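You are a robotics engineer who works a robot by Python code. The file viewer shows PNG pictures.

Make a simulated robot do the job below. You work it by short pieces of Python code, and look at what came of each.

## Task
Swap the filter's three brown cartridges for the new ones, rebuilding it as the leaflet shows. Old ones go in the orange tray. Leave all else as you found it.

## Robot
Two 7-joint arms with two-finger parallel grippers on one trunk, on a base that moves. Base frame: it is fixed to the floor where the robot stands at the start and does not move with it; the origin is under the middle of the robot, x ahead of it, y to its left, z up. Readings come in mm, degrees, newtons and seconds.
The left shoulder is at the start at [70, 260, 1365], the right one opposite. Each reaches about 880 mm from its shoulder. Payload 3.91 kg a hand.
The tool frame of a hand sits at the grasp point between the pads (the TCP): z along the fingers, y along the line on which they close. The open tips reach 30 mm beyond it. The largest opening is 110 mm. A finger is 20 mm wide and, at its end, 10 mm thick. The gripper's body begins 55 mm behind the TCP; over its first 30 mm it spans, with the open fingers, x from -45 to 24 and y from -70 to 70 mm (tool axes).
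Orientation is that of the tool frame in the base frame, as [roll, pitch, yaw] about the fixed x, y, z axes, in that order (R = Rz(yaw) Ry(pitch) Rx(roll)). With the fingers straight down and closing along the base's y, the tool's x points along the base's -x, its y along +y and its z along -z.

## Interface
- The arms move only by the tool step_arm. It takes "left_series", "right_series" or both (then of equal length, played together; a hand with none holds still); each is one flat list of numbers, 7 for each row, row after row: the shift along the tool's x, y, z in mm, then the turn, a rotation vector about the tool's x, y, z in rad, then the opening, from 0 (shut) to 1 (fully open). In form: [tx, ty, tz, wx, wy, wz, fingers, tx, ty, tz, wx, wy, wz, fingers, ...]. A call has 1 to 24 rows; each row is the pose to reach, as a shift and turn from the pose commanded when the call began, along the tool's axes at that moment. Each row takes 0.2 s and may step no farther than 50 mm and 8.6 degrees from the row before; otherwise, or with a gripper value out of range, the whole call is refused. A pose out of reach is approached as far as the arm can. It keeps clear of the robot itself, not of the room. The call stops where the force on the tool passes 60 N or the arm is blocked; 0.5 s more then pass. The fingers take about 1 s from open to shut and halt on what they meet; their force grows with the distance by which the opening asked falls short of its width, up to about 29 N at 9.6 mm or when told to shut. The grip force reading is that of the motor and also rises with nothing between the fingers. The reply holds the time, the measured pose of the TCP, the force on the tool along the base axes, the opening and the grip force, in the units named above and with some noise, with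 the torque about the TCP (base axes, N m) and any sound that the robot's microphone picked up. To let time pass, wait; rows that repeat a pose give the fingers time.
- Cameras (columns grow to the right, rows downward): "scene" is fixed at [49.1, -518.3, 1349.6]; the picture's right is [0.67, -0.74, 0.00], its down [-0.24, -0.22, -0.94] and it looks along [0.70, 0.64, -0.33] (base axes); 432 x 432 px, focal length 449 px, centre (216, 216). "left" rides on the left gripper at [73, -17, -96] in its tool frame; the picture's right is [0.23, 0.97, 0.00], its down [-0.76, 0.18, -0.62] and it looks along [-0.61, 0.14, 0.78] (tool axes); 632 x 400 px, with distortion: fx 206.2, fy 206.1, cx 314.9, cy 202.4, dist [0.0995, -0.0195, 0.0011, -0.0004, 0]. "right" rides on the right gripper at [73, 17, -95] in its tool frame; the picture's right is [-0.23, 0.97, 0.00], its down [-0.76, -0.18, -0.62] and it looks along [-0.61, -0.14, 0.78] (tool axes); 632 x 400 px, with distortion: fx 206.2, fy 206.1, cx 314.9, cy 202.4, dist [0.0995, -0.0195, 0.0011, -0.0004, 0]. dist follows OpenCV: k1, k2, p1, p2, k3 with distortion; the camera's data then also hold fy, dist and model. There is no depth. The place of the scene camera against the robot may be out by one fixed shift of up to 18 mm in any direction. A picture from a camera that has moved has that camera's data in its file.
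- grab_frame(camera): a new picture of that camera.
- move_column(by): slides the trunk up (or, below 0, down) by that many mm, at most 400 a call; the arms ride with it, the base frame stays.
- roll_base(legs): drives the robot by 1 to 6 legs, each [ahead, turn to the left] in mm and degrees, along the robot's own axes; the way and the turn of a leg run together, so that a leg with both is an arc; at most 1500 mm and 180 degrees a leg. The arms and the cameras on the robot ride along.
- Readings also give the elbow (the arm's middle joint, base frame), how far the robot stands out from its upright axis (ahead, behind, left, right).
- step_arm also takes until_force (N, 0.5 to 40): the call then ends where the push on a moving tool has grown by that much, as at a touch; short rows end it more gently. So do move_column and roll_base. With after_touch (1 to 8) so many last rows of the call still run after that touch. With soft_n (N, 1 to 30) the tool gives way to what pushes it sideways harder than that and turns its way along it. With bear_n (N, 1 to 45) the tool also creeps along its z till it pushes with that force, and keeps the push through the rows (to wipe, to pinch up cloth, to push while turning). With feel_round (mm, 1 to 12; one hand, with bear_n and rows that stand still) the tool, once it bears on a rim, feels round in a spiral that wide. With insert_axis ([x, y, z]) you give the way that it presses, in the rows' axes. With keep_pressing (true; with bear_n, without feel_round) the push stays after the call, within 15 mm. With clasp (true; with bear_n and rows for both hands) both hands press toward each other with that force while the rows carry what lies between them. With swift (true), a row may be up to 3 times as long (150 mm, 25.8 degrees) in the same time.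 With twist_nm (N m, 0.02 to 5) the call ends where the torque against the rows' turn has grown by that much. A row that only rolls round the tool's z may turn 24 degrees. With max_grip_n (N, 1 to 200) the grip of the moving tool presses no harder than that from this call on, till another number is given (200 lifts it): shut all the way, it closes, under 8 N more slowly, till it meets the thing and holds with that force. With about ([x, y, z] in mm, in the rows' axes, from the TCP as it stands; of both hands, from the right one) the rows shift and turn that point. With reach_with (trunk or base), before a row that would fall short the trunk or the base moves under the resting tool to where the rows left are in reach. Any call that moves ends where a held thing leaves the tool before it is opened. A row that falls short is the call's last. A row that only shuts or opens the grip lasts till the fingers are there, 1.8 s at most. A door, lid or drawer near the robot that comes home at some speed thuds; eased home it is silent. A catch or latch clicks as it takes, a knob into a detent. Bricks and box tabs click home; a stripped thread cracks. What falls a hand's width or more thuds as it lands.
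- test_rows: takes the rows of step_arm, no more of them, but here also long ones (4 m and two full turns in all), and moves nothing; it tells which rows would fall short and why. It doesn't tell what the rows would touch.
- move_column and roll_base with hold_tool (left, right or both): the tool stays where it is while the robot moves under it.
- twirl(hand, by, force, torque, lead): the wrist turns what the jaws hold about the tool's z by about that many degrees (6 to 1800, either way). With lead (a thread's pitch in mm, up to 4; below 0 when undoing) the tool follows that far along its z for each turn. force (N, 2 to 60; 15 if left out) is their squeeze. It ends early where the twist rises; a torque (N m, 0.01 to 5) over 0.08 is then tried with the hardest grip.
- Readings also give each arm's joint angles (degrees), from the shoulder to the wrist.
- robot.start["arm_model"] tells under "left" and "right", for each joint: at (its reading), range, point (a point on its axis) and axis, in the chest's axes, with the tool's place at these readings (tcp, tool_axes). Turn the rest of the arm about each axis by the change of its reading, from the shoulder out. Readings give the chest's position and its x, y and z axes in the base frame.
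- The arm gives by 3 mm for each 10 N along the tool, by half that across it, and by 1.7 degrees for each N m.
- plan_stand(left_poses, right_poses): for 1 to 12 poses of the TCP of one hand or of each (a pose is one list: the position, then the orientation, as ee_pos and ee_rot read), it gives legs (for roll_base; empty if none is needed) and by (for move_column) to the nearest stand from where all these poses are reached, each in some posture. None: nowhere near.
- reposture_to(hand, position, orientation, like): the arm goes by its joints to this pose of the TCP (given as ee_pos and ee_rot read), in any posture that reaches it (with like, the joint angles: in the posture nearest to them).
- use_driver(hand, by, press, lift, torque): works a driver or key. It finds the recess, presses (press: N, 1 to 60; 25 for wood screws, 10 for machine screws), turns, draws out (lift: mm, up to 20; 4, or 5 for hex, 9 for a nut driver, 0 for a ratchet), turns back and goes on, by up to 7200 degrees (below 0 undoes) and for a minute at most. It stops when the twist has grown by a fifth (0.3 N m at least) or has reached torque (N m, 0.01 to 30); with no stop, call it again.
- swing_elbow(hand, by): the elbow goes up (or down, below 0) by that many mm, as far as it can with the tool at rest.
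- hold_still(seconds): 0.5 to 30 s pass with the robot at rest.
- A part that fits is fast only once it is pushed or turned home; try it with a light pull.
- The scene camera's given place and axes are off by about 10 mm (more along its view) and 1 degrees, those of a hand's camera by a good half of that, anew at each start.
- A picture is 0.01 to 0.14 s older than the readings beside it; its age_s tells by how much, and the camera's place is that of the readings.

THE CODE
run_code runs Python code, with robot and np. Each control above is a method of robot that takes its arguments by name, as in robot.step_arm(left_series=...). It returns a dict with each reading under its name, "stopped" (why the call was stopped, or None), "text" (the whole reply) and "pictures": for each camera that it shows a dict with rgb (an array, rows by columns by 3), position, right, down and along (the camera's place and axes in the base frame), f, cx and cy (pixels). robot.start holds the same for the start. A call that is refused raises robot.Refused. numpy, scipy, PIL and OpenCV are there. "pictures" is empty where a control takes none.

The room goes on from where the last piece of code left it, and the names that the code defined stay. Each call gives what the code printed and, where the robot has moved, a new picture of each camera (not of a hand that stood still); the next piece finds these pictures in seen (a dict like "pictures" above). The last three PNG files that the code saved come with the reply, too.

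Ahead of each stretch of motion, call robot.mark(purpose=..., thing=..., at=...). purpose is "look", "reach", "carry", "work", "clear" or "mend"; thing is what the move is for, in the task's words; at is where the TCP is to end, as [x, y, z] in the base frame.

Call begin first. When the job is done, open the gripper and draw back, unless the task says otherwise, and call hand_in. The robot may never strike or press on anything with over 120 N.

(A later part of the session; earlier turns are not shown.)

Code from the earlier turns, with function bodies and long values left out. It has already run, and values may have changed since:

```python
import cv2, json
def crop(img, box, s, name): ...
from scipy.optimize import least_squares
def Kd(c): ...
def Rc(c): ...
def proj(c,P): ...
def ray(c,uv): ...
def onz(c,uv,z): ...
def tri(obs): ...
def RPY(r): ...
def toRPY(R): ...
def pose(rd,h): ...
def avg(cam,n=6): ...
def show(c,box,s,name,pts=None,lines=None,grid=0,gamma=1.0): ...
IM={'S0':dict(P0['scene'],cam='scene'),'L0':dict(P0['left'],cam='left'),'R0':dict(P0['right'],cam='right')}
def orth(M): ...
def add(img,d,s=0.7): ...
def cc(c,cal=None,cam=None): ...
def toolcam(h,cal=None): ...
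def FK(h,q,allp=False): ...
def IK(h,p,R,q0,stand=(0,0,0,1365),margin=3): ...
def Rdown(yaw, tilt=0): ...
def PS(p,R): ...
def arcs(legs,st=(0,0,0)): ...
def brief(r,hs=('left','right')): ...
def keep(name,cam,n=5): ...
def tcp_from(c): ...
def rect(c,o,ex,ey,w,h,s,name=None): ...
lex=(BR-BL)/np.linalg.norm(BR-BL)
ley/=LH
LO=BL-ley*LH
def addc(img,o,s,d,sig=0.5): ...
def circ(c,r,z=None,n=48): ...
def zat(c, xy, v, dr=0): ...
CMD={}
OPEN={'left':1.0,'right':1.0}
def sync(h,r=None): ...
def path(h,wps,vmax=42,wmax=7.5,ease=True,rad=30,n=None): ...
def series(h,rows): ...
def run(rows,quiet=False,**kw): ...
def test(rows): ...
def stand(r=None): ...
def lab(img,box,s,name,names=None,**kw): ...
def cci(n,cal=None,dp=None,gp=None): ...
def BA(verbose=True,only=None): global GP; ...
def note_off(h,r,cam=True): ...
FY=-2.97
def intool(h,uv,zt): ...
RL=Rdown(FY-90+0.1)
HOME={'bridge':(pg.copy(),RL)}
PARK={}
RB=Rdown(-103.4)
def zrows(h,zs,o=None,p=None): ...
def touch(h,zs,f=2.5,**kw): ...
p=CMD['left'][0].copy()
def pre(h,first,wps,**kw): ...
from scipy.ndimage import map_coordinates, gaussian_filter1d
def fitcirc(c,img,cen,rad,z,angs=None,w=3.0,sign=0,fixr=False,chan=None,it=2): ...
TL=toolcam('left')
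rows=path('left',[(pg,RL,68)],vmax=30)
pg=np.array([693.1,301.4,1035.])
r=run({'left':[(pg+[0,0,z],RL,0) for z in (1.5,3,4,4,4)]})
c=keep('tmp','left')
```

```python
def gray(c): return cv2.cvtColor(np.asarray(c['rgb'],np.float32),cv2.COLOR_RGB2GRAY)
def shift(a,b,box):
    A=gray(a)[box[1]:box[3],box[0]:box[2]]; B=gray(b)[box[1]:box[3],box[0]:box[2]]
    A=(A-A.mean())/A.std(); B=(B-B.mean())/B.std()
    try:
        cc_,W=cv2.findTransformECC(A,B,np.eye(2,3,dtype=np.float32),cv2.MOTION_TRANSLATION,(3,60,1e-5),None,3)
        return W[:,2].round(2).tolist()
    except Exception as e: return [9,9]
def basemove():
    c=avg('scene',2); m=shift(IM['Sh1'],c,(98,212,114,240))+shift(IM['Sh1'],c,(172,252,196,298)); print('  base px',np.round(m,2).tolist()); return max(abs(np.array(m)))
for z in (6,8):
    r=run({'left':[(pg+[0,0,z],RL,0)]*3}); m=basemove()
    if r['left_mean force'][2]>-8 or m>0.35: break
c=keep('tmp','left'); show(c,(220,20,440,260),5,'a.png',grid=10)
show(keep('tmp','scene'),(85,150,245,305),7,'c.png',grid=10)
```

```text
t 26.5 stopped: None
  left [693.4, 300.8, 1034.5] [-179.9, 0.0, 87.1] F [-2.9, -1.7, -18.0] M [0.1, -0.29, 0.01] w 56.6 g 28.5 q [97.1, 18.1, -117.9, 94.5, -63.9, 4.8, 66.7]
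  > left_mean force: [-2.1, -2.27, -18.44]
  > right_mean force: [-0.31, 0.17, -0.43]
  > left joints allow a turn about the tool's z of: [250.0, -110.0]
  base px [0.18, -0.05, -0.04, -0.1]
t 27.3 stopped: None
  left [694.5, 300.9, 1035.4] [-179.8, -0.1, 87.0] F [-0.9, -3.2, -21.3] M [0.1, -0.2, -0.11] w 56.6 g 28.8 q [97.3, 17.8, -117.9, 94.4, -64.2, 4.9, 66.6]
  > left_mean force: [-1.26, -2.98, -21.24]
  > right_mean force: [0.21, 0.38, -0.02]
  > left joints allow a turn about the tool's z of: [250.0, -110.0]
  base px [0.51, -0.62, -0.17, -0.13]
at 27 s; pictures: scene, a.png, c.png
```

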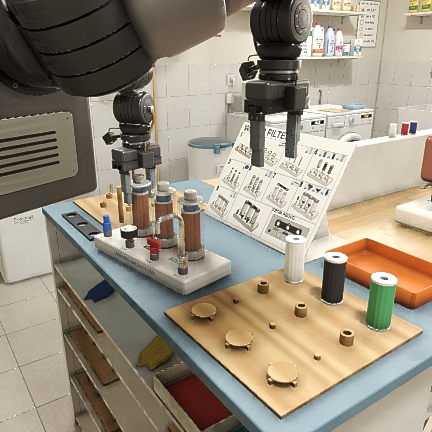

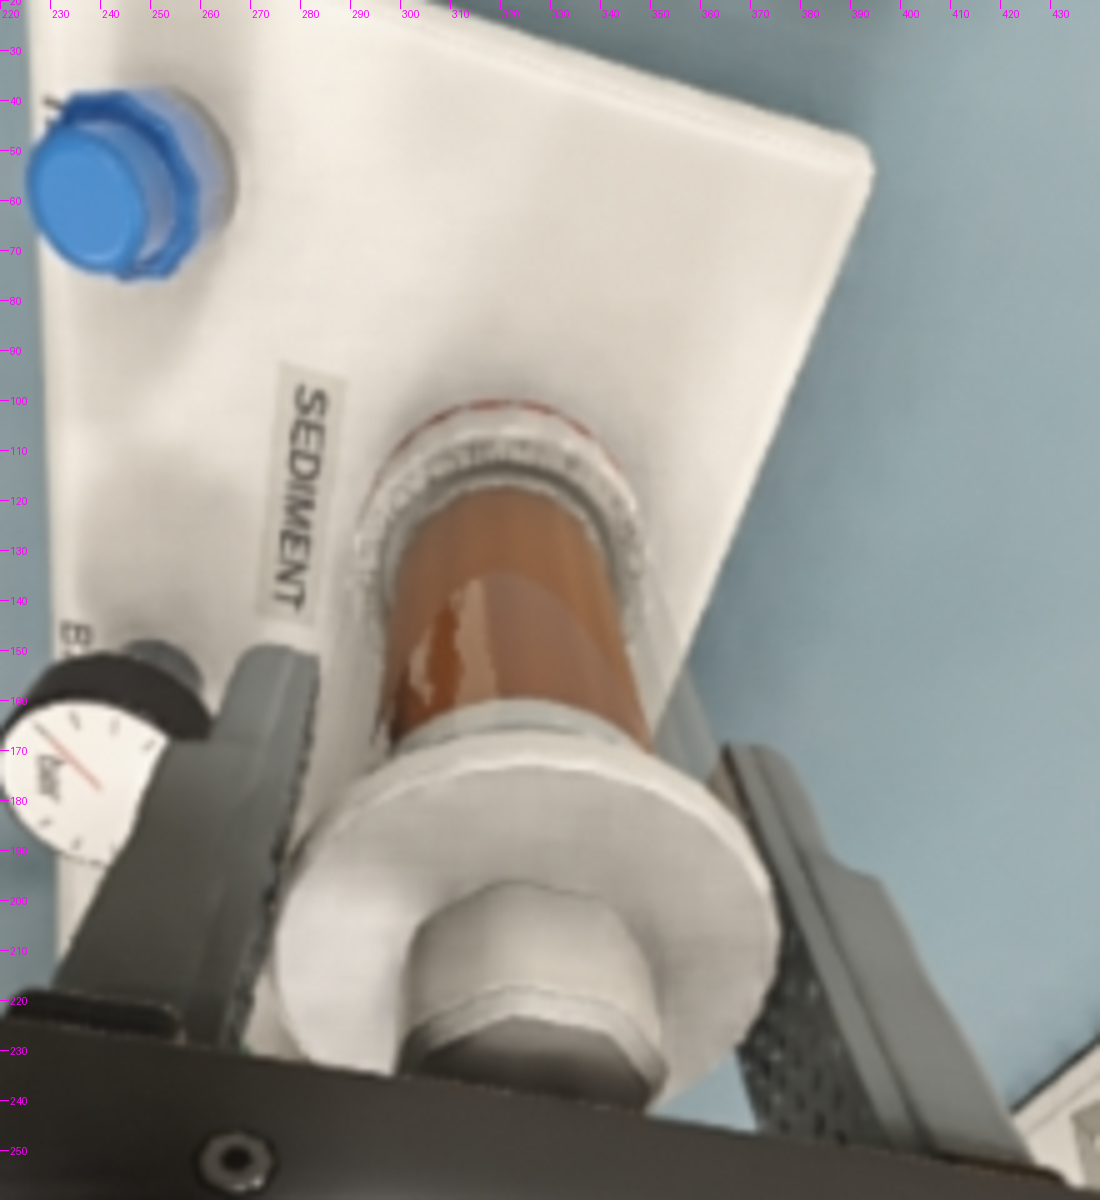

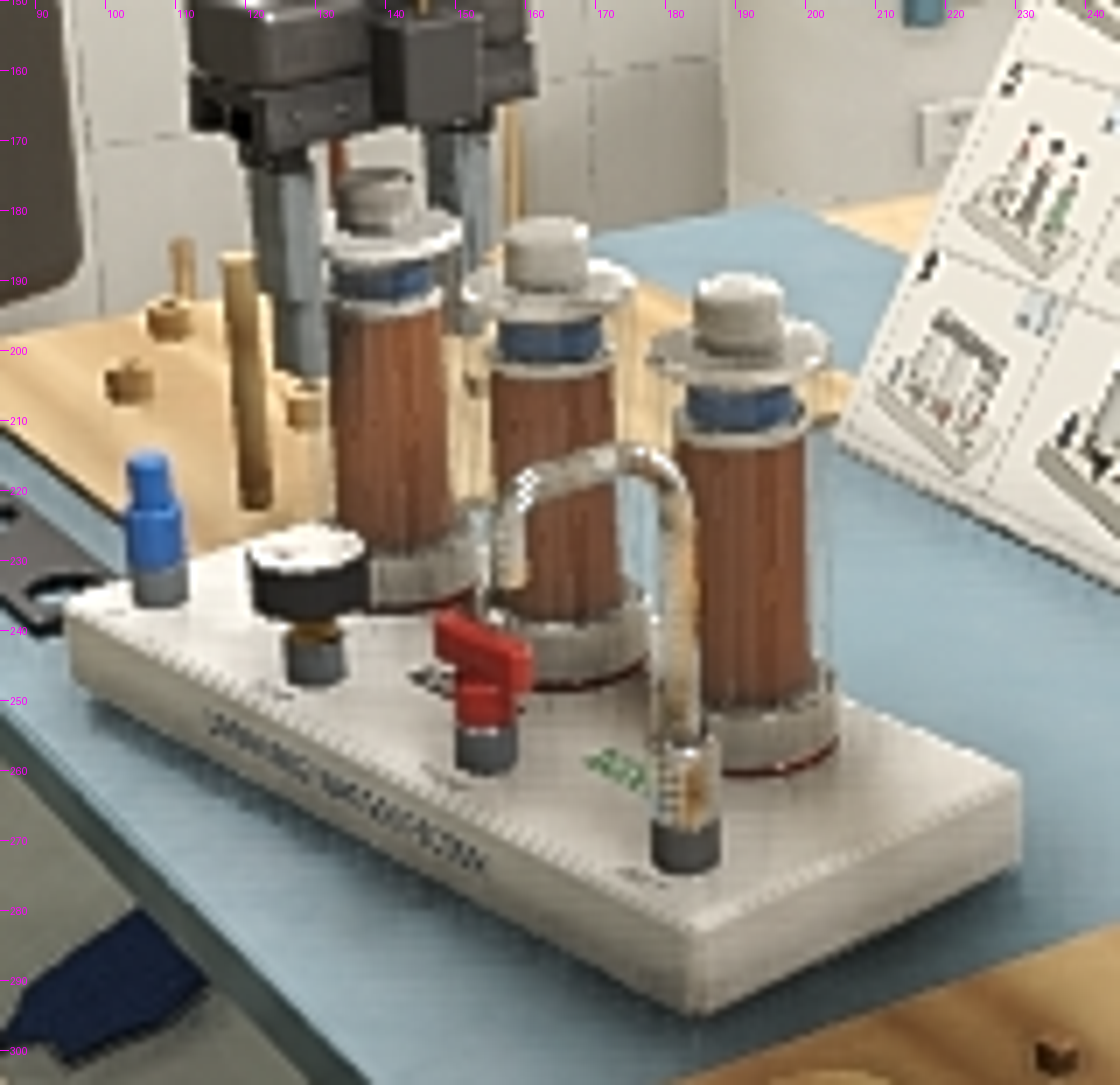

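```python
p=pg+[0.5,0,2.5]
r=run({'left':[(pg+[0.5,0,5],RL,0),(p,RL,0),(p,RL,0),(p,RL,0)]}); basemove()
rows=[(p,RPY([0,0,a])@RL,0) for a in np.arange(0.75,9.1,0.75)]
r=run({'left':rows},twist_nm=0.45); basemove()
c=keep('tmp','left'); show(c,(220,20,440,260),5,'a.png',grid=10)
rect(cci('L4'),LO-10*lex+20*ley,lex,ley,330,200,4.5,'b.png');
```

```text
t 28.1 stopped: None
  left [695.3, 301.6, 1035.6] [-179.9, 0.2, 87.1] F [1.1, 0.0, -11.3] M [-0.28, 0.47, -0.21] w 56.6 g 29.1 q [97.0, 18.0, -117.8, 94.1, -63.9, 5.0, 66.2]
  > left_mean force: [0.37, -1.21, -11.69]
  > right_mean force: [-0.08, 0.15, 0.23]
  > left joints allow a turn about the tool's z of: [250.0, -110.0]
  base px [0.63, -0.25, -0.15, -0.17]
t 30.8 stopped: None
  left [695.0, 301.7, 1035.7] [-179.9, -0.1, 96.0] F [0.7, -1.0, -7.7] M [0.28, -0.26, 0.01] w 56.6 g 28.8 q [97.0, 18.1, -117.6, 94.2, -64.2, 4.8, 75.2]
  > left joints allow a turn about the tool's z of: [260.0, -100.0]
  base px [0.59, -0.25, -0.15, -0.2]
at 31 s; pictures: scene, left, a.png, b.png
```

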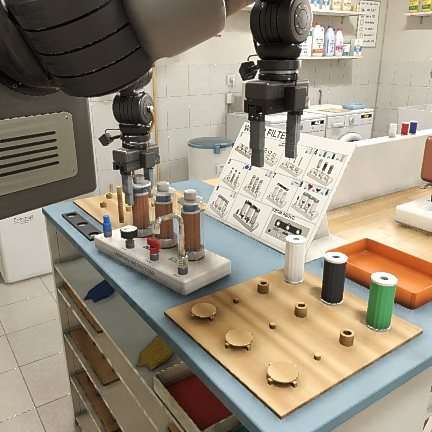

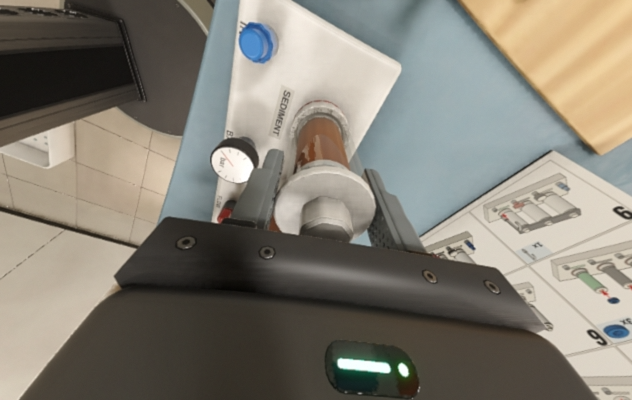

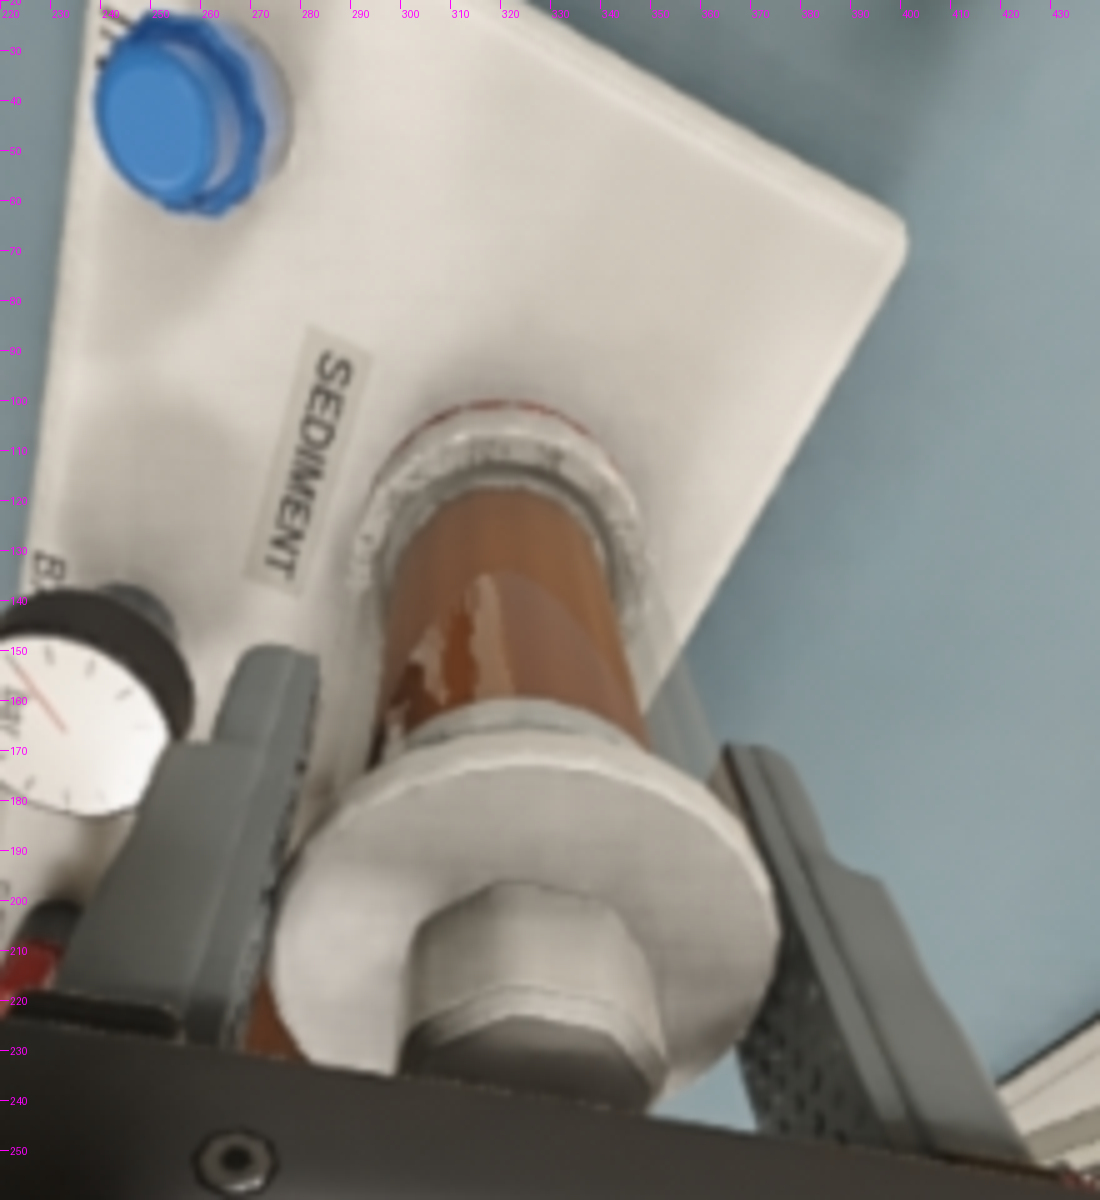

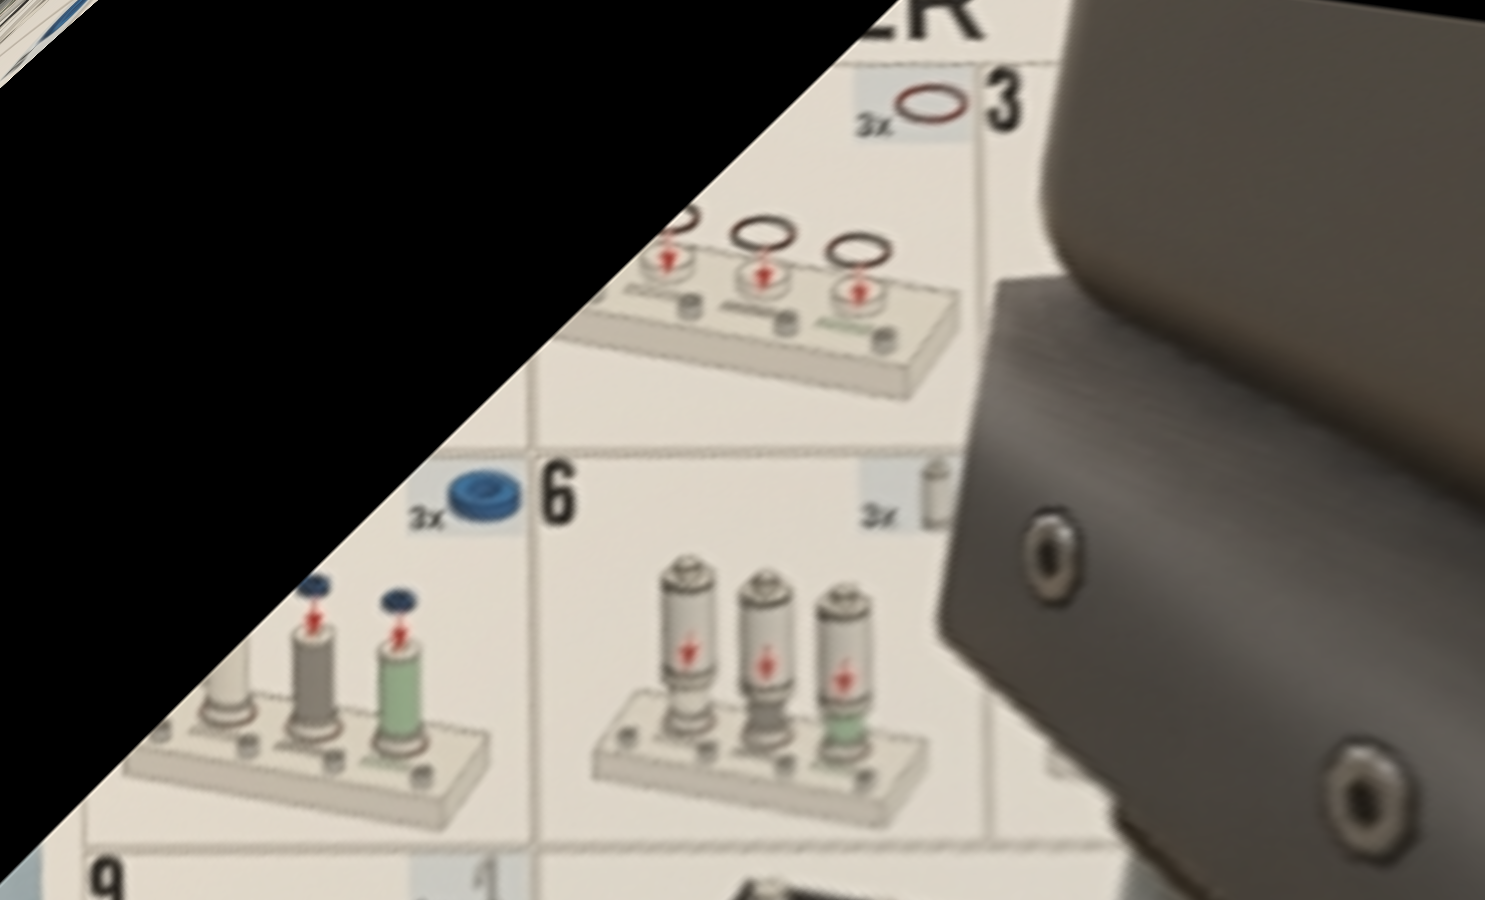

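```python
for i in range(2):
    r=robot.hold_still(seconds=0.5); print(r['left_ee_pos'],r['left_wrist_force'],r['left_moment'],r.get('left_mean force'))
rows=[(pg+[1.2,0,min(5.3,2.5+1.0*i)],RPY([0,0,a])@RL,0) for i,a in enumerate((9,9,8,6,4,2,0,0,0))]
r=run({'left':rows}); basemove()
c=keep('tmp','left'); show(c,(220,20,440,260),5,'a.png',grid=10)
print(shift(IM['Lh1'],c,(270,85,292,148)),shift(IM['Lh1'],c,(222,30,272,82)),shift(IM['Lh1'],c,(295,185,360,235)))
```

```text
[695.0, 301.7, 1035.7] [0.9, -1.0, -8.1] [-0.27, -0.27, -0.05] [1.3, -1.01, -7.67]
[695.0, 301.7, 1035.7] [2.9, -1.5, -7.2] [0.49, 0.16, 0.0] [1.95, -0.84, -7.52]
t 33.7 stopped: None
  left [695.5, 301.7, 1035.7] [-179.9, 0.0, 87.6] F [-0.4, -1.9, -15.9] M [0.02, -0.15, 0.28] w 56.6 g 28.8 q [97.4, 17.8, -118.4, 94.3, -63.5, 5.1, 67.0]
  > left_mean force: [-0.34, -2.45, -16.42]
  > right_mean force: [-0.2, 0.17, 0.02]
  > left joints allow a turn about the tool's z of: [250.0, -110.0]
  base px [0.65, -0.3, -0.16, -0.25]
[0.019999999552965164, -0.6600000262260437] [0.8600000143051147, -1.340000033378601] [0.11999999731779099, -0.25]
at 34 s; pictures: scene, left, a.png
```

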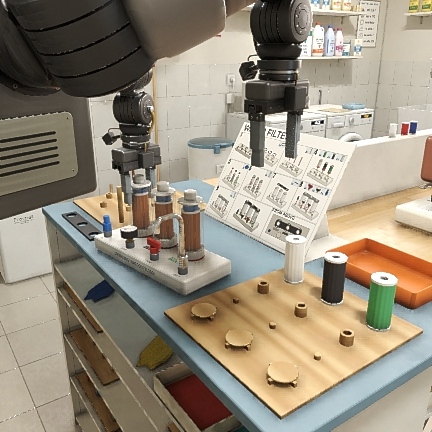

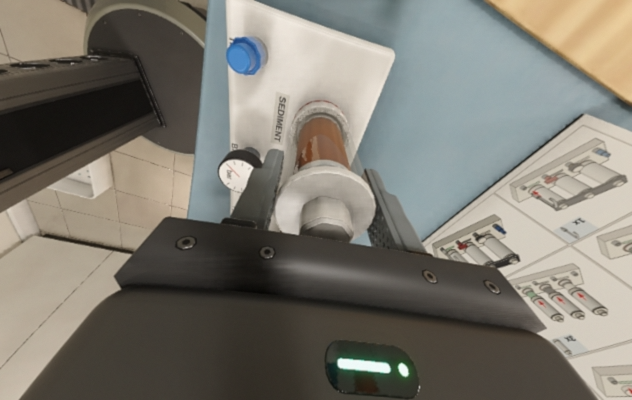

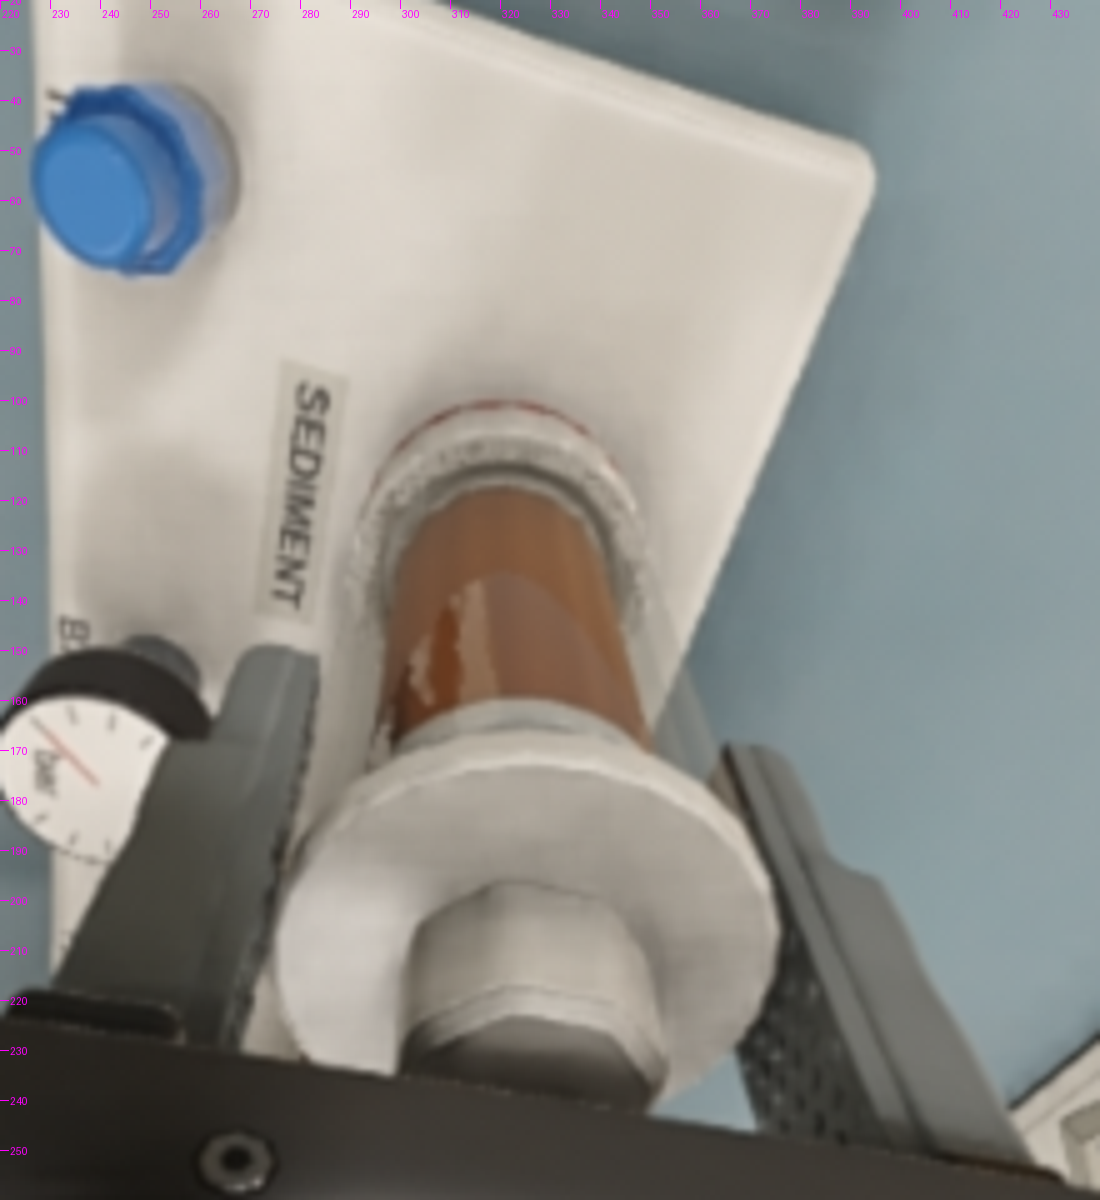

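```python
RP=Rdown(FY-90,-40); EDGE=RP@np.array([-10,0,30.])
k2=np.array([689.0,209.6,1067.0])
pp=k2-EDGE; print(pp)
rr=path('right',[(pp+[-3,-40,50],RP,0),(pp+[0,-3,10],RP,0)],rad=40)
rl=[(pg+[1.5,0,2],RL,0),(pg+[1.5,0,0.3],RL,0)]
test({'right':rr})
robot.mark(purpose='reach',thing='filter (to hold it down)',at=[float(x) for x in pp])
r=run({'left':rl,'right':rr}); note_off('right',r)
keep('R3','right'); lab('R3',(180,40,460,260),5,'a.png',names=['k2','k3','gauge','carA','carB','carC','carD','resA','resB','resC','resD'])
show(keep('tmp','scene'),(85,80,285,280),6,'c.png',grid=10)
```

```text
[ 688.4  198.  1096.4]
every row is in reach
t 36.8 stopped: None
  left [695.7, 301.7, 1035.7] [180.0, 0.0, 87.2] F [-0.5, 2.2, 0.6] M [-0.48, -0.43, -0.11] w 56.6 g 29.5 q [97.2, 17.6, -118.5, 93.8, -63.4, 5.1, 66.5]
  right [690.2, 196.2, 1109.4] [180.0, -40.3, 86.9] F [0.1, 0.0, -2.0] M [0.01, -0.04, 0.0] w 0.0 g 21.5 q [90.8, 16.2, -104.2, 100.7, -35.7, -3.7, -88.5]
  > left joints allow a turn about the tool's z of: [250.0, -110.0]
  > right joints allow a turn about the tool's z of: [270.0, -100.0]
  off right [[1.8, 1.21, 2.99, 0.3, -0.02, -0.13], [1.43, 1.94, 3.51, 0.35, -0.07, 0.04]]
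at 37 s; pictures: scene, right, a.png, c.png
```

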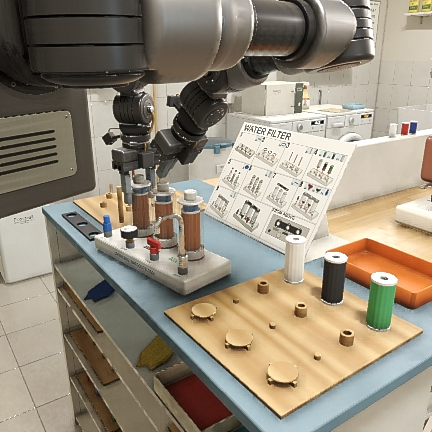

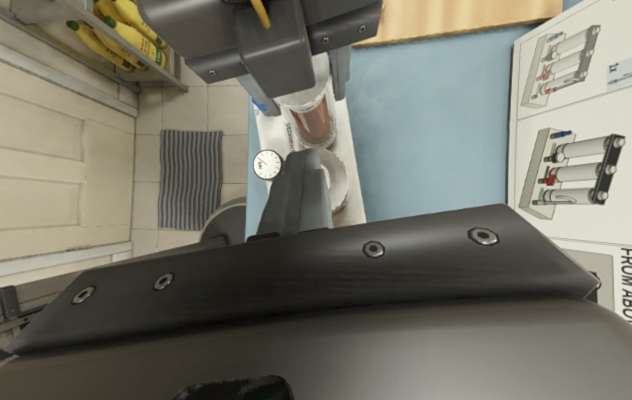

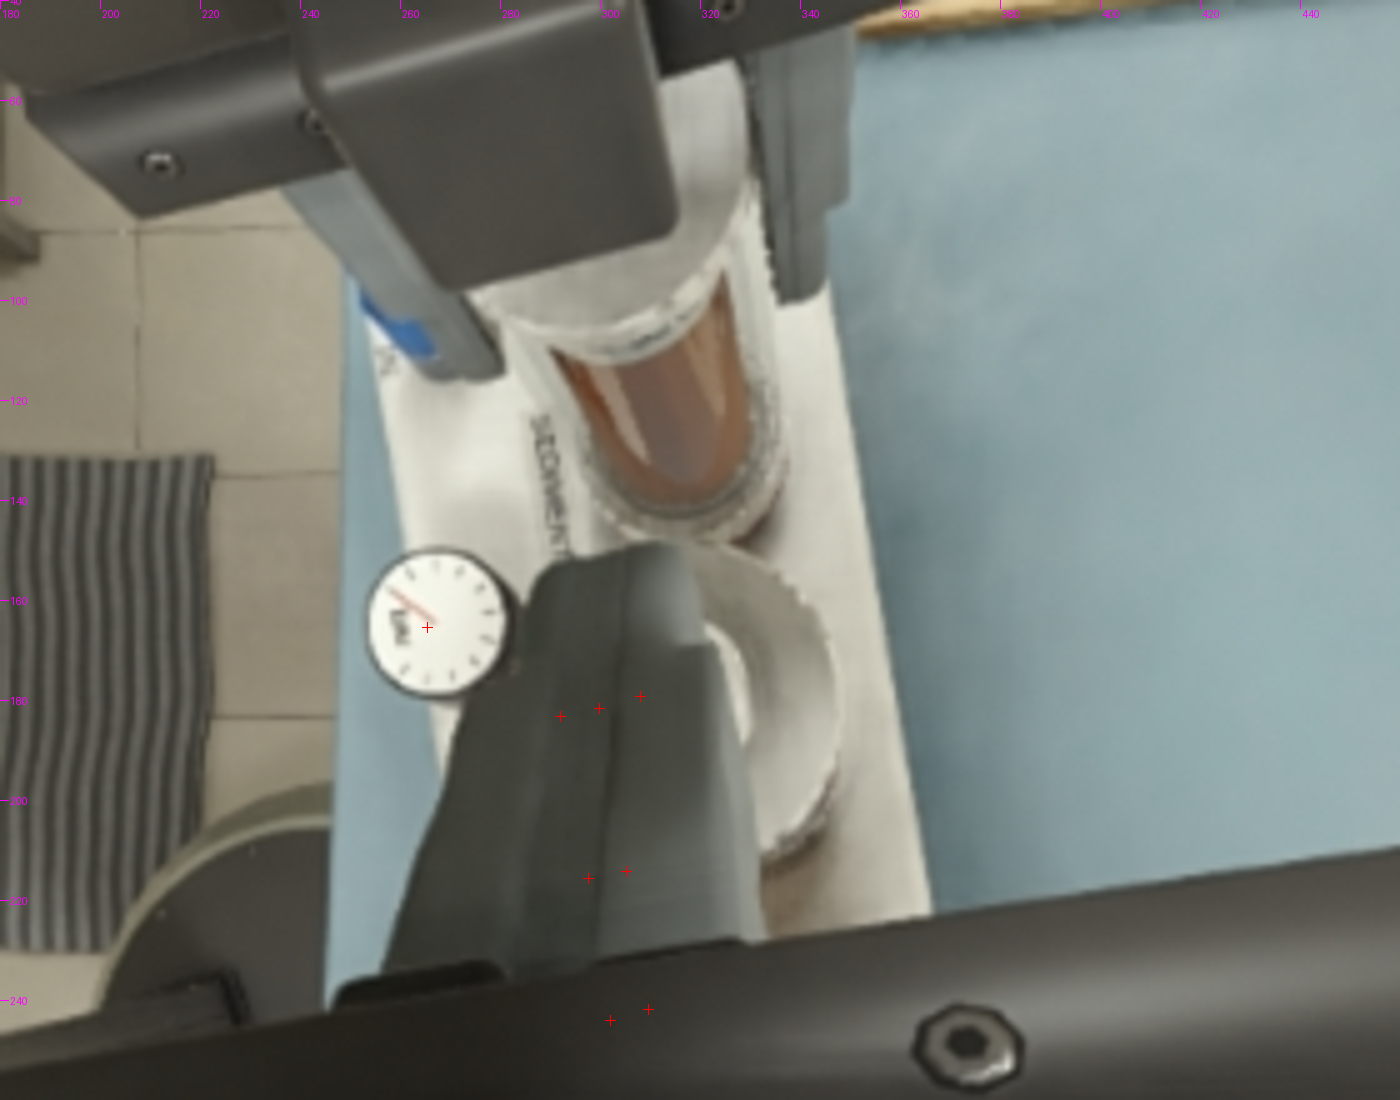

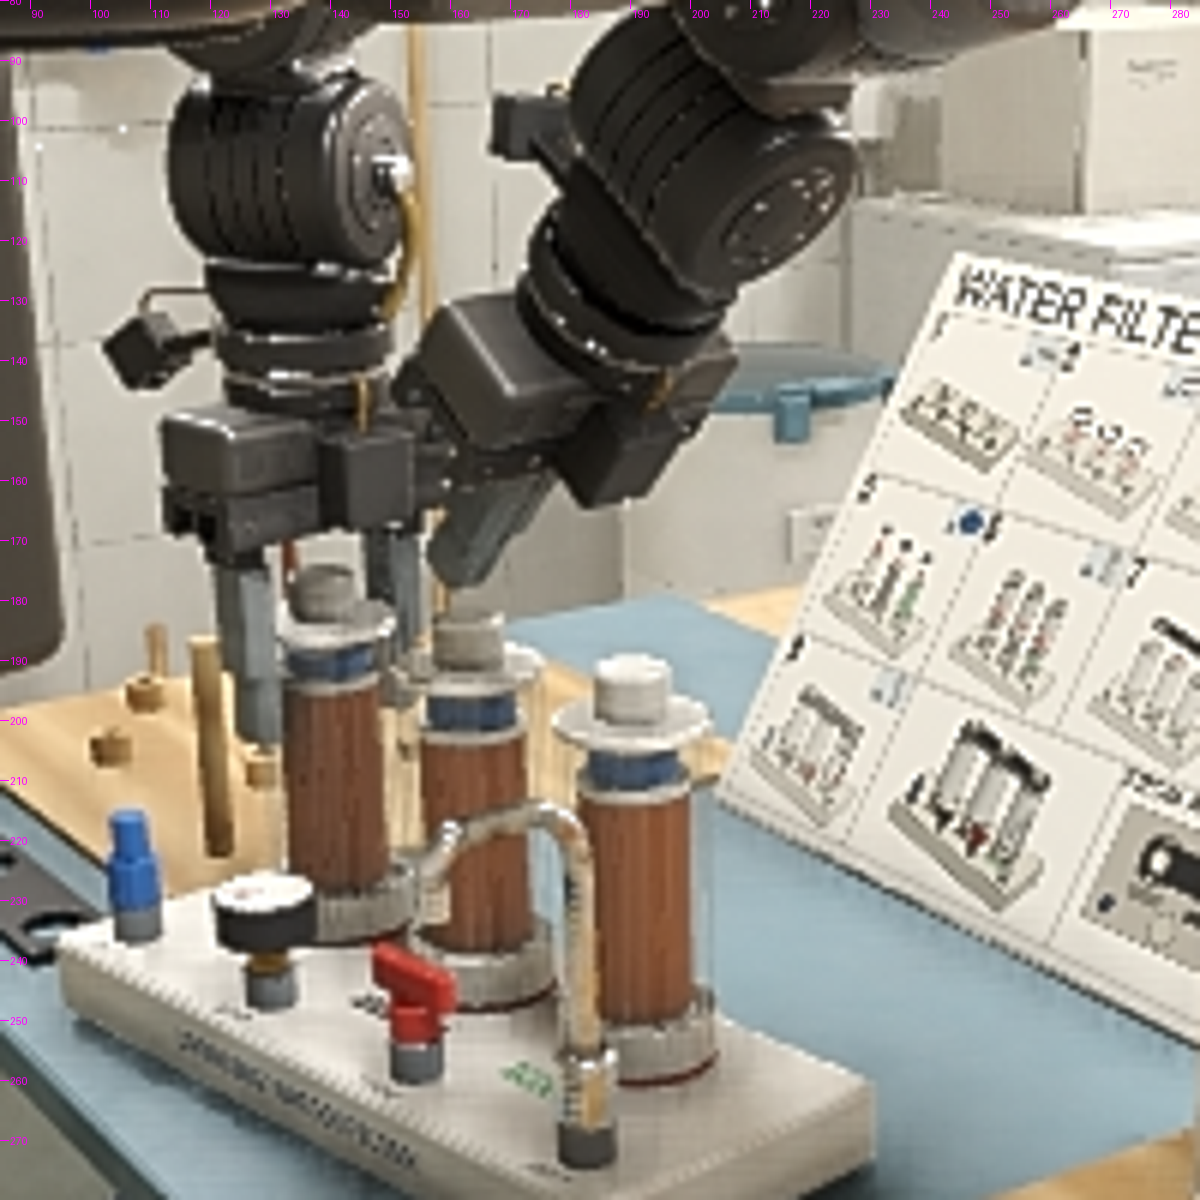

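```python
CMD['right']=(CMD['right'][0]+[0.9,1.5,2.0],CMD['right'][1])
robot.mark(purpose='work',thing='filter (hold it down)',at=[float(x) for x in pp])
r=run({'right':[(pp+[0,-0.5,3],RP,0),(pp+[0,0,-0.5],RP,0),(pp+[0,1,-3.5],RP,0)]+[(pp+[0,2,-6.6],RP,0)]*3})
basemove()
show(keep('tmp','scene'),(85,130,245,290),7,'c.png',grid=10)
```

```text
t 38.1 stopped: None
  right [688.6, 197.2, 1097.8] [179.8, -40.9, 87.1] F [-0.4, -4.1, 15.7] M [0.06, 0.0, -0.01] w 0.0 g 21.2 q [89.3, 16.1, -104.5, 100.2, -34.6, -4.7, -89.9]
  > left_mean force: [3.86, 3.98, 0.19]
  > right_mean force: [-0.43, -4.11, 15.52]
  > right joints allow a turn about the tool's z of: [280.0, -100.0]
  base px [0.66, -0.37, 0.02, -0.26]
at 38 s; pictures: scene, right, c.png
```

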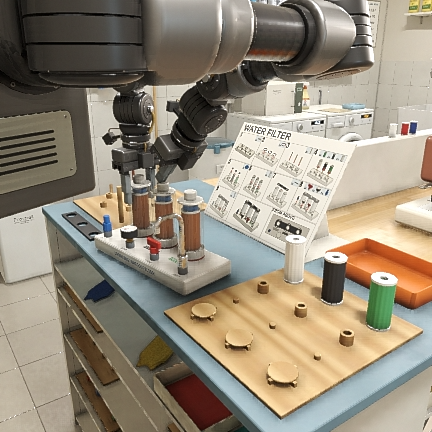

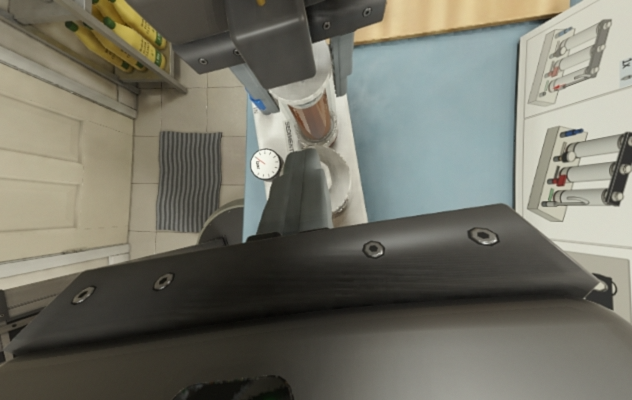

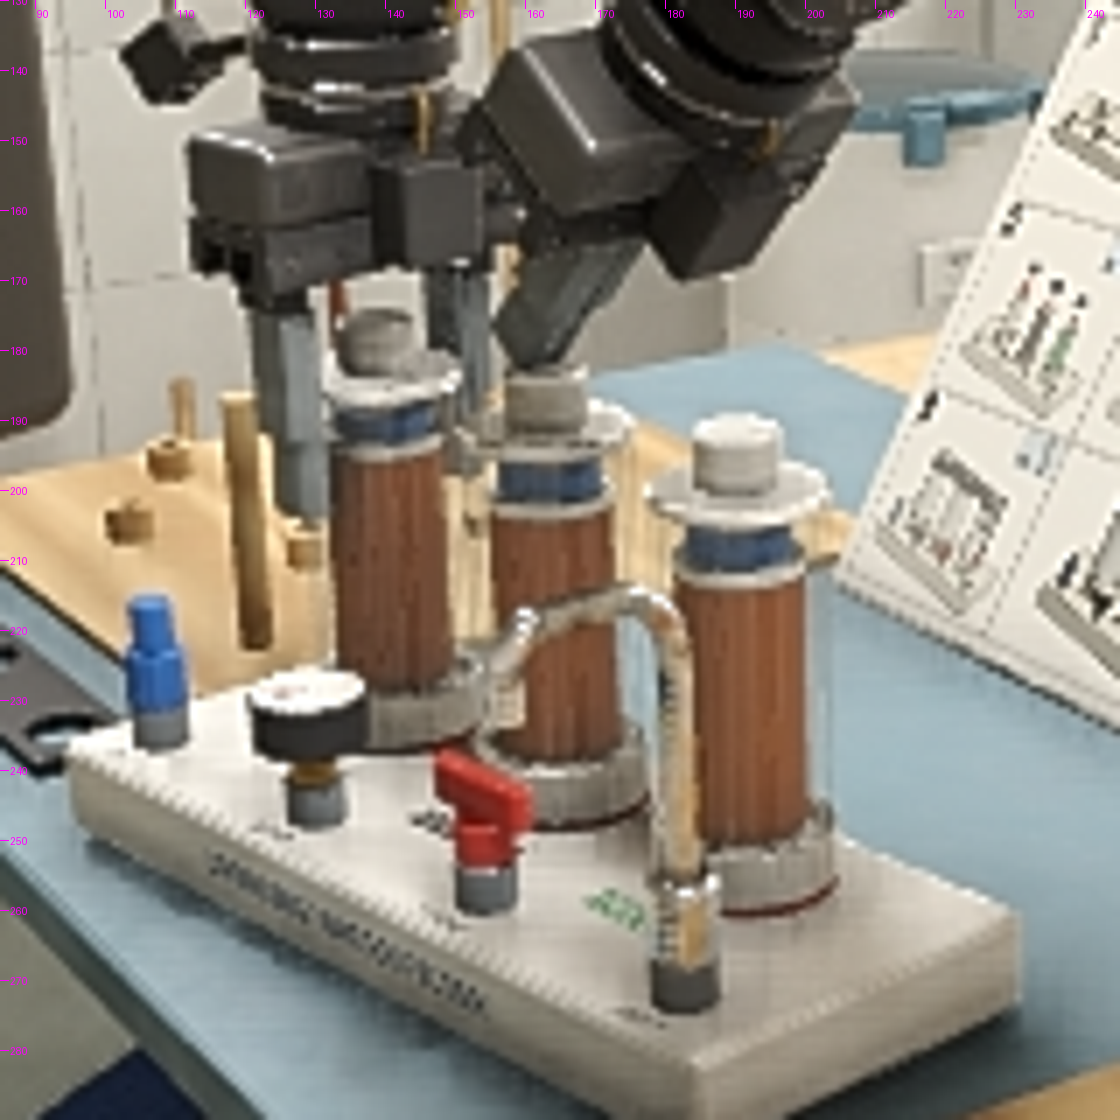

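```python
pg1=pg+[2.0,0.6,0]
robot.mark(purpose='work',thing='housing of the sediment cartridge',at=[695,302,1048])
ph=pp+[0,2,-13]
r=run({'right':[(pp+[0,2,-10],RP,0)]+[(ph,RP,0)]*4,'left':[(pg1+[0,0,z],RL,0) for z in (2,5,8.5,8.5,8.5)]}); m=basemove()
for z in (10.5,12.5):
    if r['left_mean force'][2]>-8 or m>1.2: break
    r=run({'left':[(pg1+[0,0,z],RL,0)]*3}); m=basemove()
c=keep('tmp','left'); show(c,(220,20,440,260),5,'a.png',grid=10)
show(keep('tmp','scene'),(85,130,245,290),7,'c.png',grid=10)
```

```text
t 39.2 stopped: None
  right [688.6, 197.0, 1097.6] [179.9, -41.4, 87.2] F [-2.1, -6.7, 30.3] M [0.18, 0.03, -0.01] w 0.0 g 21.3 q [89.1, 16.3, -104.4, 100.3, -34.4, -4.7, -90.0]
  left [695.7, 301.7, 1035.8] [180.0, -0.1, 87.2] F [5.6, 0.4, -21.1] M [0.04, -0.18, -0.08] w 56.8 g 28.5 q [97.2, 17.8, -118.5, 93.7, -63.4, 5.1, 66.2]
  > left_mean force: [5.85, 0.65, -20.66]
  > right_mean force: [-2.13, -7.49, 30.58]
  > left joints allow a turn about the tool's z of: [250.0, -110.0]
  > right joints allow a turn about the tool's z of: [280.0, -100.0]
  base px [0.66, -0.37, 0.03, -0.29]
t 39.9 stopped: None
  left [695.7, 301.7, 1035.8] [-179.9, -0.1, 87.2] F [6.8, 0.8, -26.4] M [-0.3, 0.17, -0.07] w 56.8 g 29.0 q [97.2, 17.8, -118.4, 93.7, -63.5, 5.2, 66.3]
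  > left_mean force: [6.36, 0.18, -26.13]
  > right_mean force: [-2.45, -7.61, 30.64]
  > left joints allow a turn about the tool's z of: [250.0, -110.0]
  base px [0.67, -0.37, 0.05, -0.28]
t 40.6 stopped: None
  left [695.7, 301.7, 1035.9] [-179.9, -0.2, 87.2] F [5.5, -0.6, -30.2] M [-0.25, -0.06, -0.08] w 56.8 g 29.1 q [97.2, 17.8, -118.4, 93.8, -63.6, 5.2, 66.3]
  > left_mean force: [6.31, -0.06, -30.53]
  > right_mean force: [-3.83, -8.6, 31.69]
  > left joints allow a turn about the tool's z of: [250.0, -110.0]
  base px [0.68, -0.4, 0.02, -0.32]
at 41 s; pictures: scene, a.png, c.png
```

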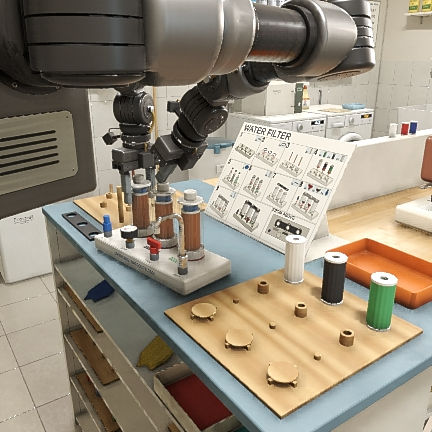

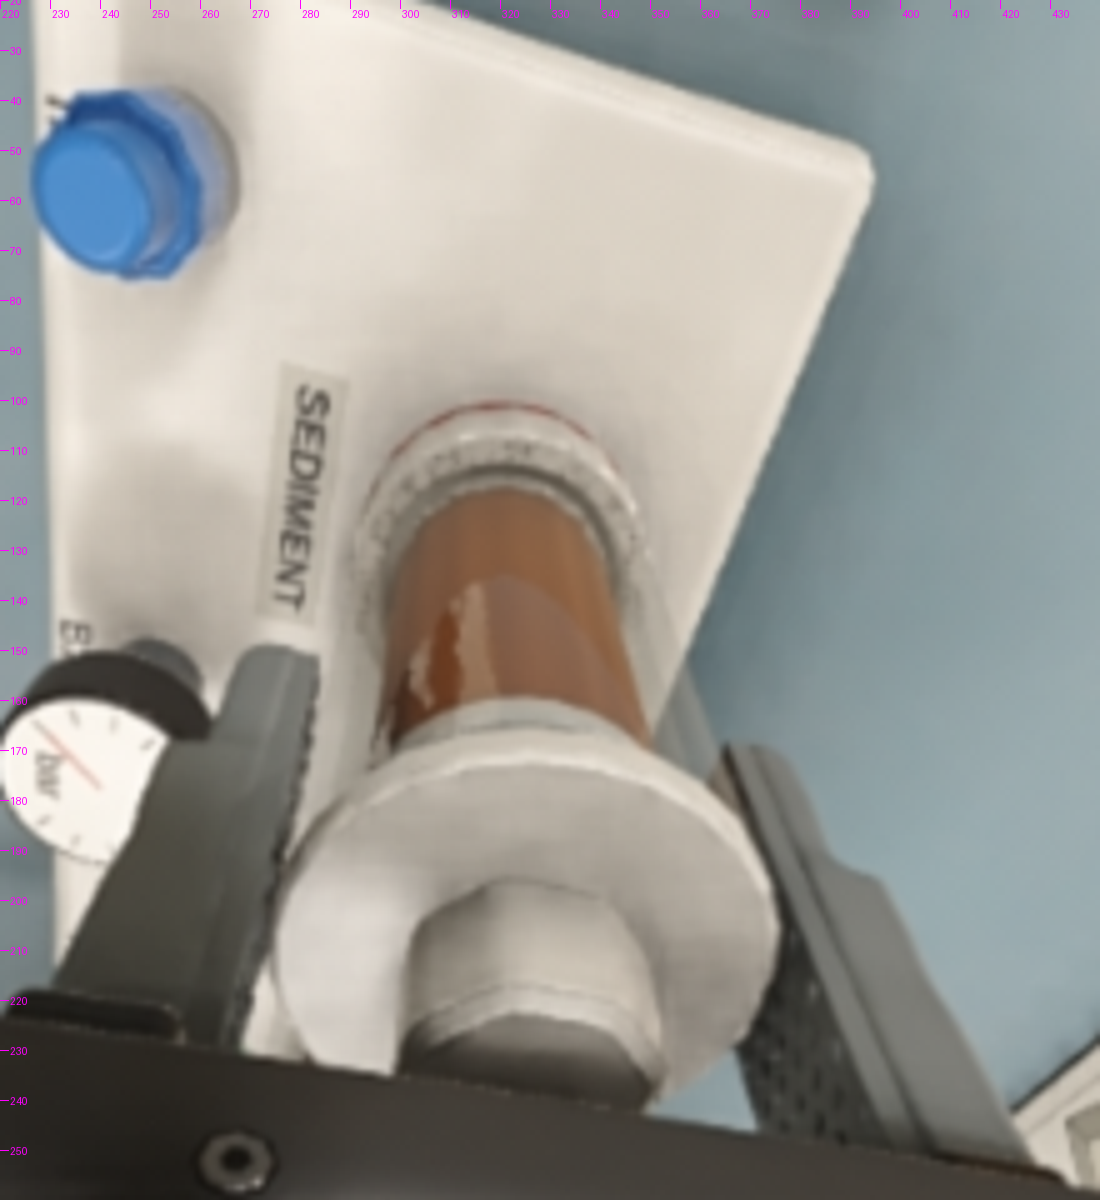

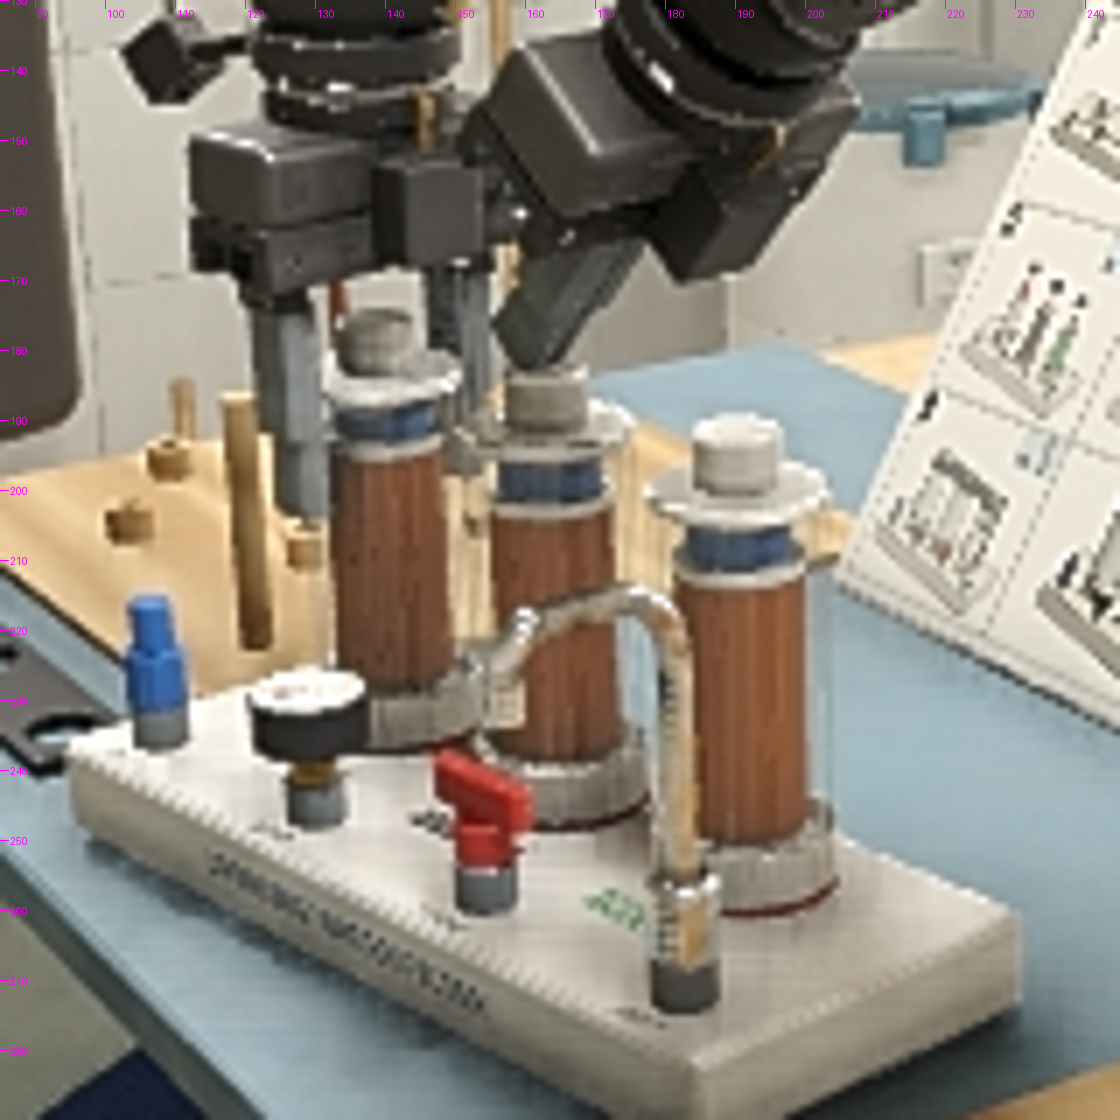

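```python
pg1=pg+[2.8,0.6,0]
r=run({'left':[(pg1+[0,0,7],RL,0)]},quiet=True)
A=0
for seg in range(2):
    rows=[(pg1+[0,0,7],RPY([0,0,a])@RL,0) for a in np.arange(A+4,A+24.1,4)]; A+=24
    r=run({'left':rows+[rows[-1]]*2},twist_nm=0.9); m=basemove()
    if r['stopped'] or r['left_wrist_force'][2]>-8 or m>1.3: break
c=keep('tmp','left'); show(c,(220,20,440,260),5,'a.png',grid=10)
show(keep('tmp','scene'),(85,130,245,290),7,'c.png',grid=10)
```

```text
t 42.7 stopped: None
  left [694.6, 301.4, 1035.5] [-179.9, -0.3, 111.2] F [-2.1, 3.7, -21.0] M [-0.33, -0.04, -0.02] w 56.6 g 28.6 q [95.8, 18.2, -115.7, 93.1, -66.2, 4.4, 89.3]
  > left_mean force: [-2.81, 3.13, -23.14]
  > right_mean force: [0.3, -8.37, 28.91]
  > left joints allow a turn about the tool's z of: [270.0, -80.0]
  base px [0.69, -0.41, -0.02, -0.27]
t 44.4 stopped: None
  left [694.6, 301.8, 1034.3] [-180.0, -0.1, 135.1] F [-3.5, 0.6, -21.0] M [0.14, 0.14, -0.03] w 56.6 g 28.8 q [93.7, 19.2, -111.6, 92.6, -69.6, 2.7, 111.9]
  > left_mean force: [-3.8, 0.87, -21.98]
  > right_mean force: [0.52, -6.87, 28.62]
  > left joints allow a turn about the tool's z of: [290.0, -60.0]
  base px [0.69, -0.38, -0.06, -0.29]
at 44 s; pictures: scene, left, a.png, c.png
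```

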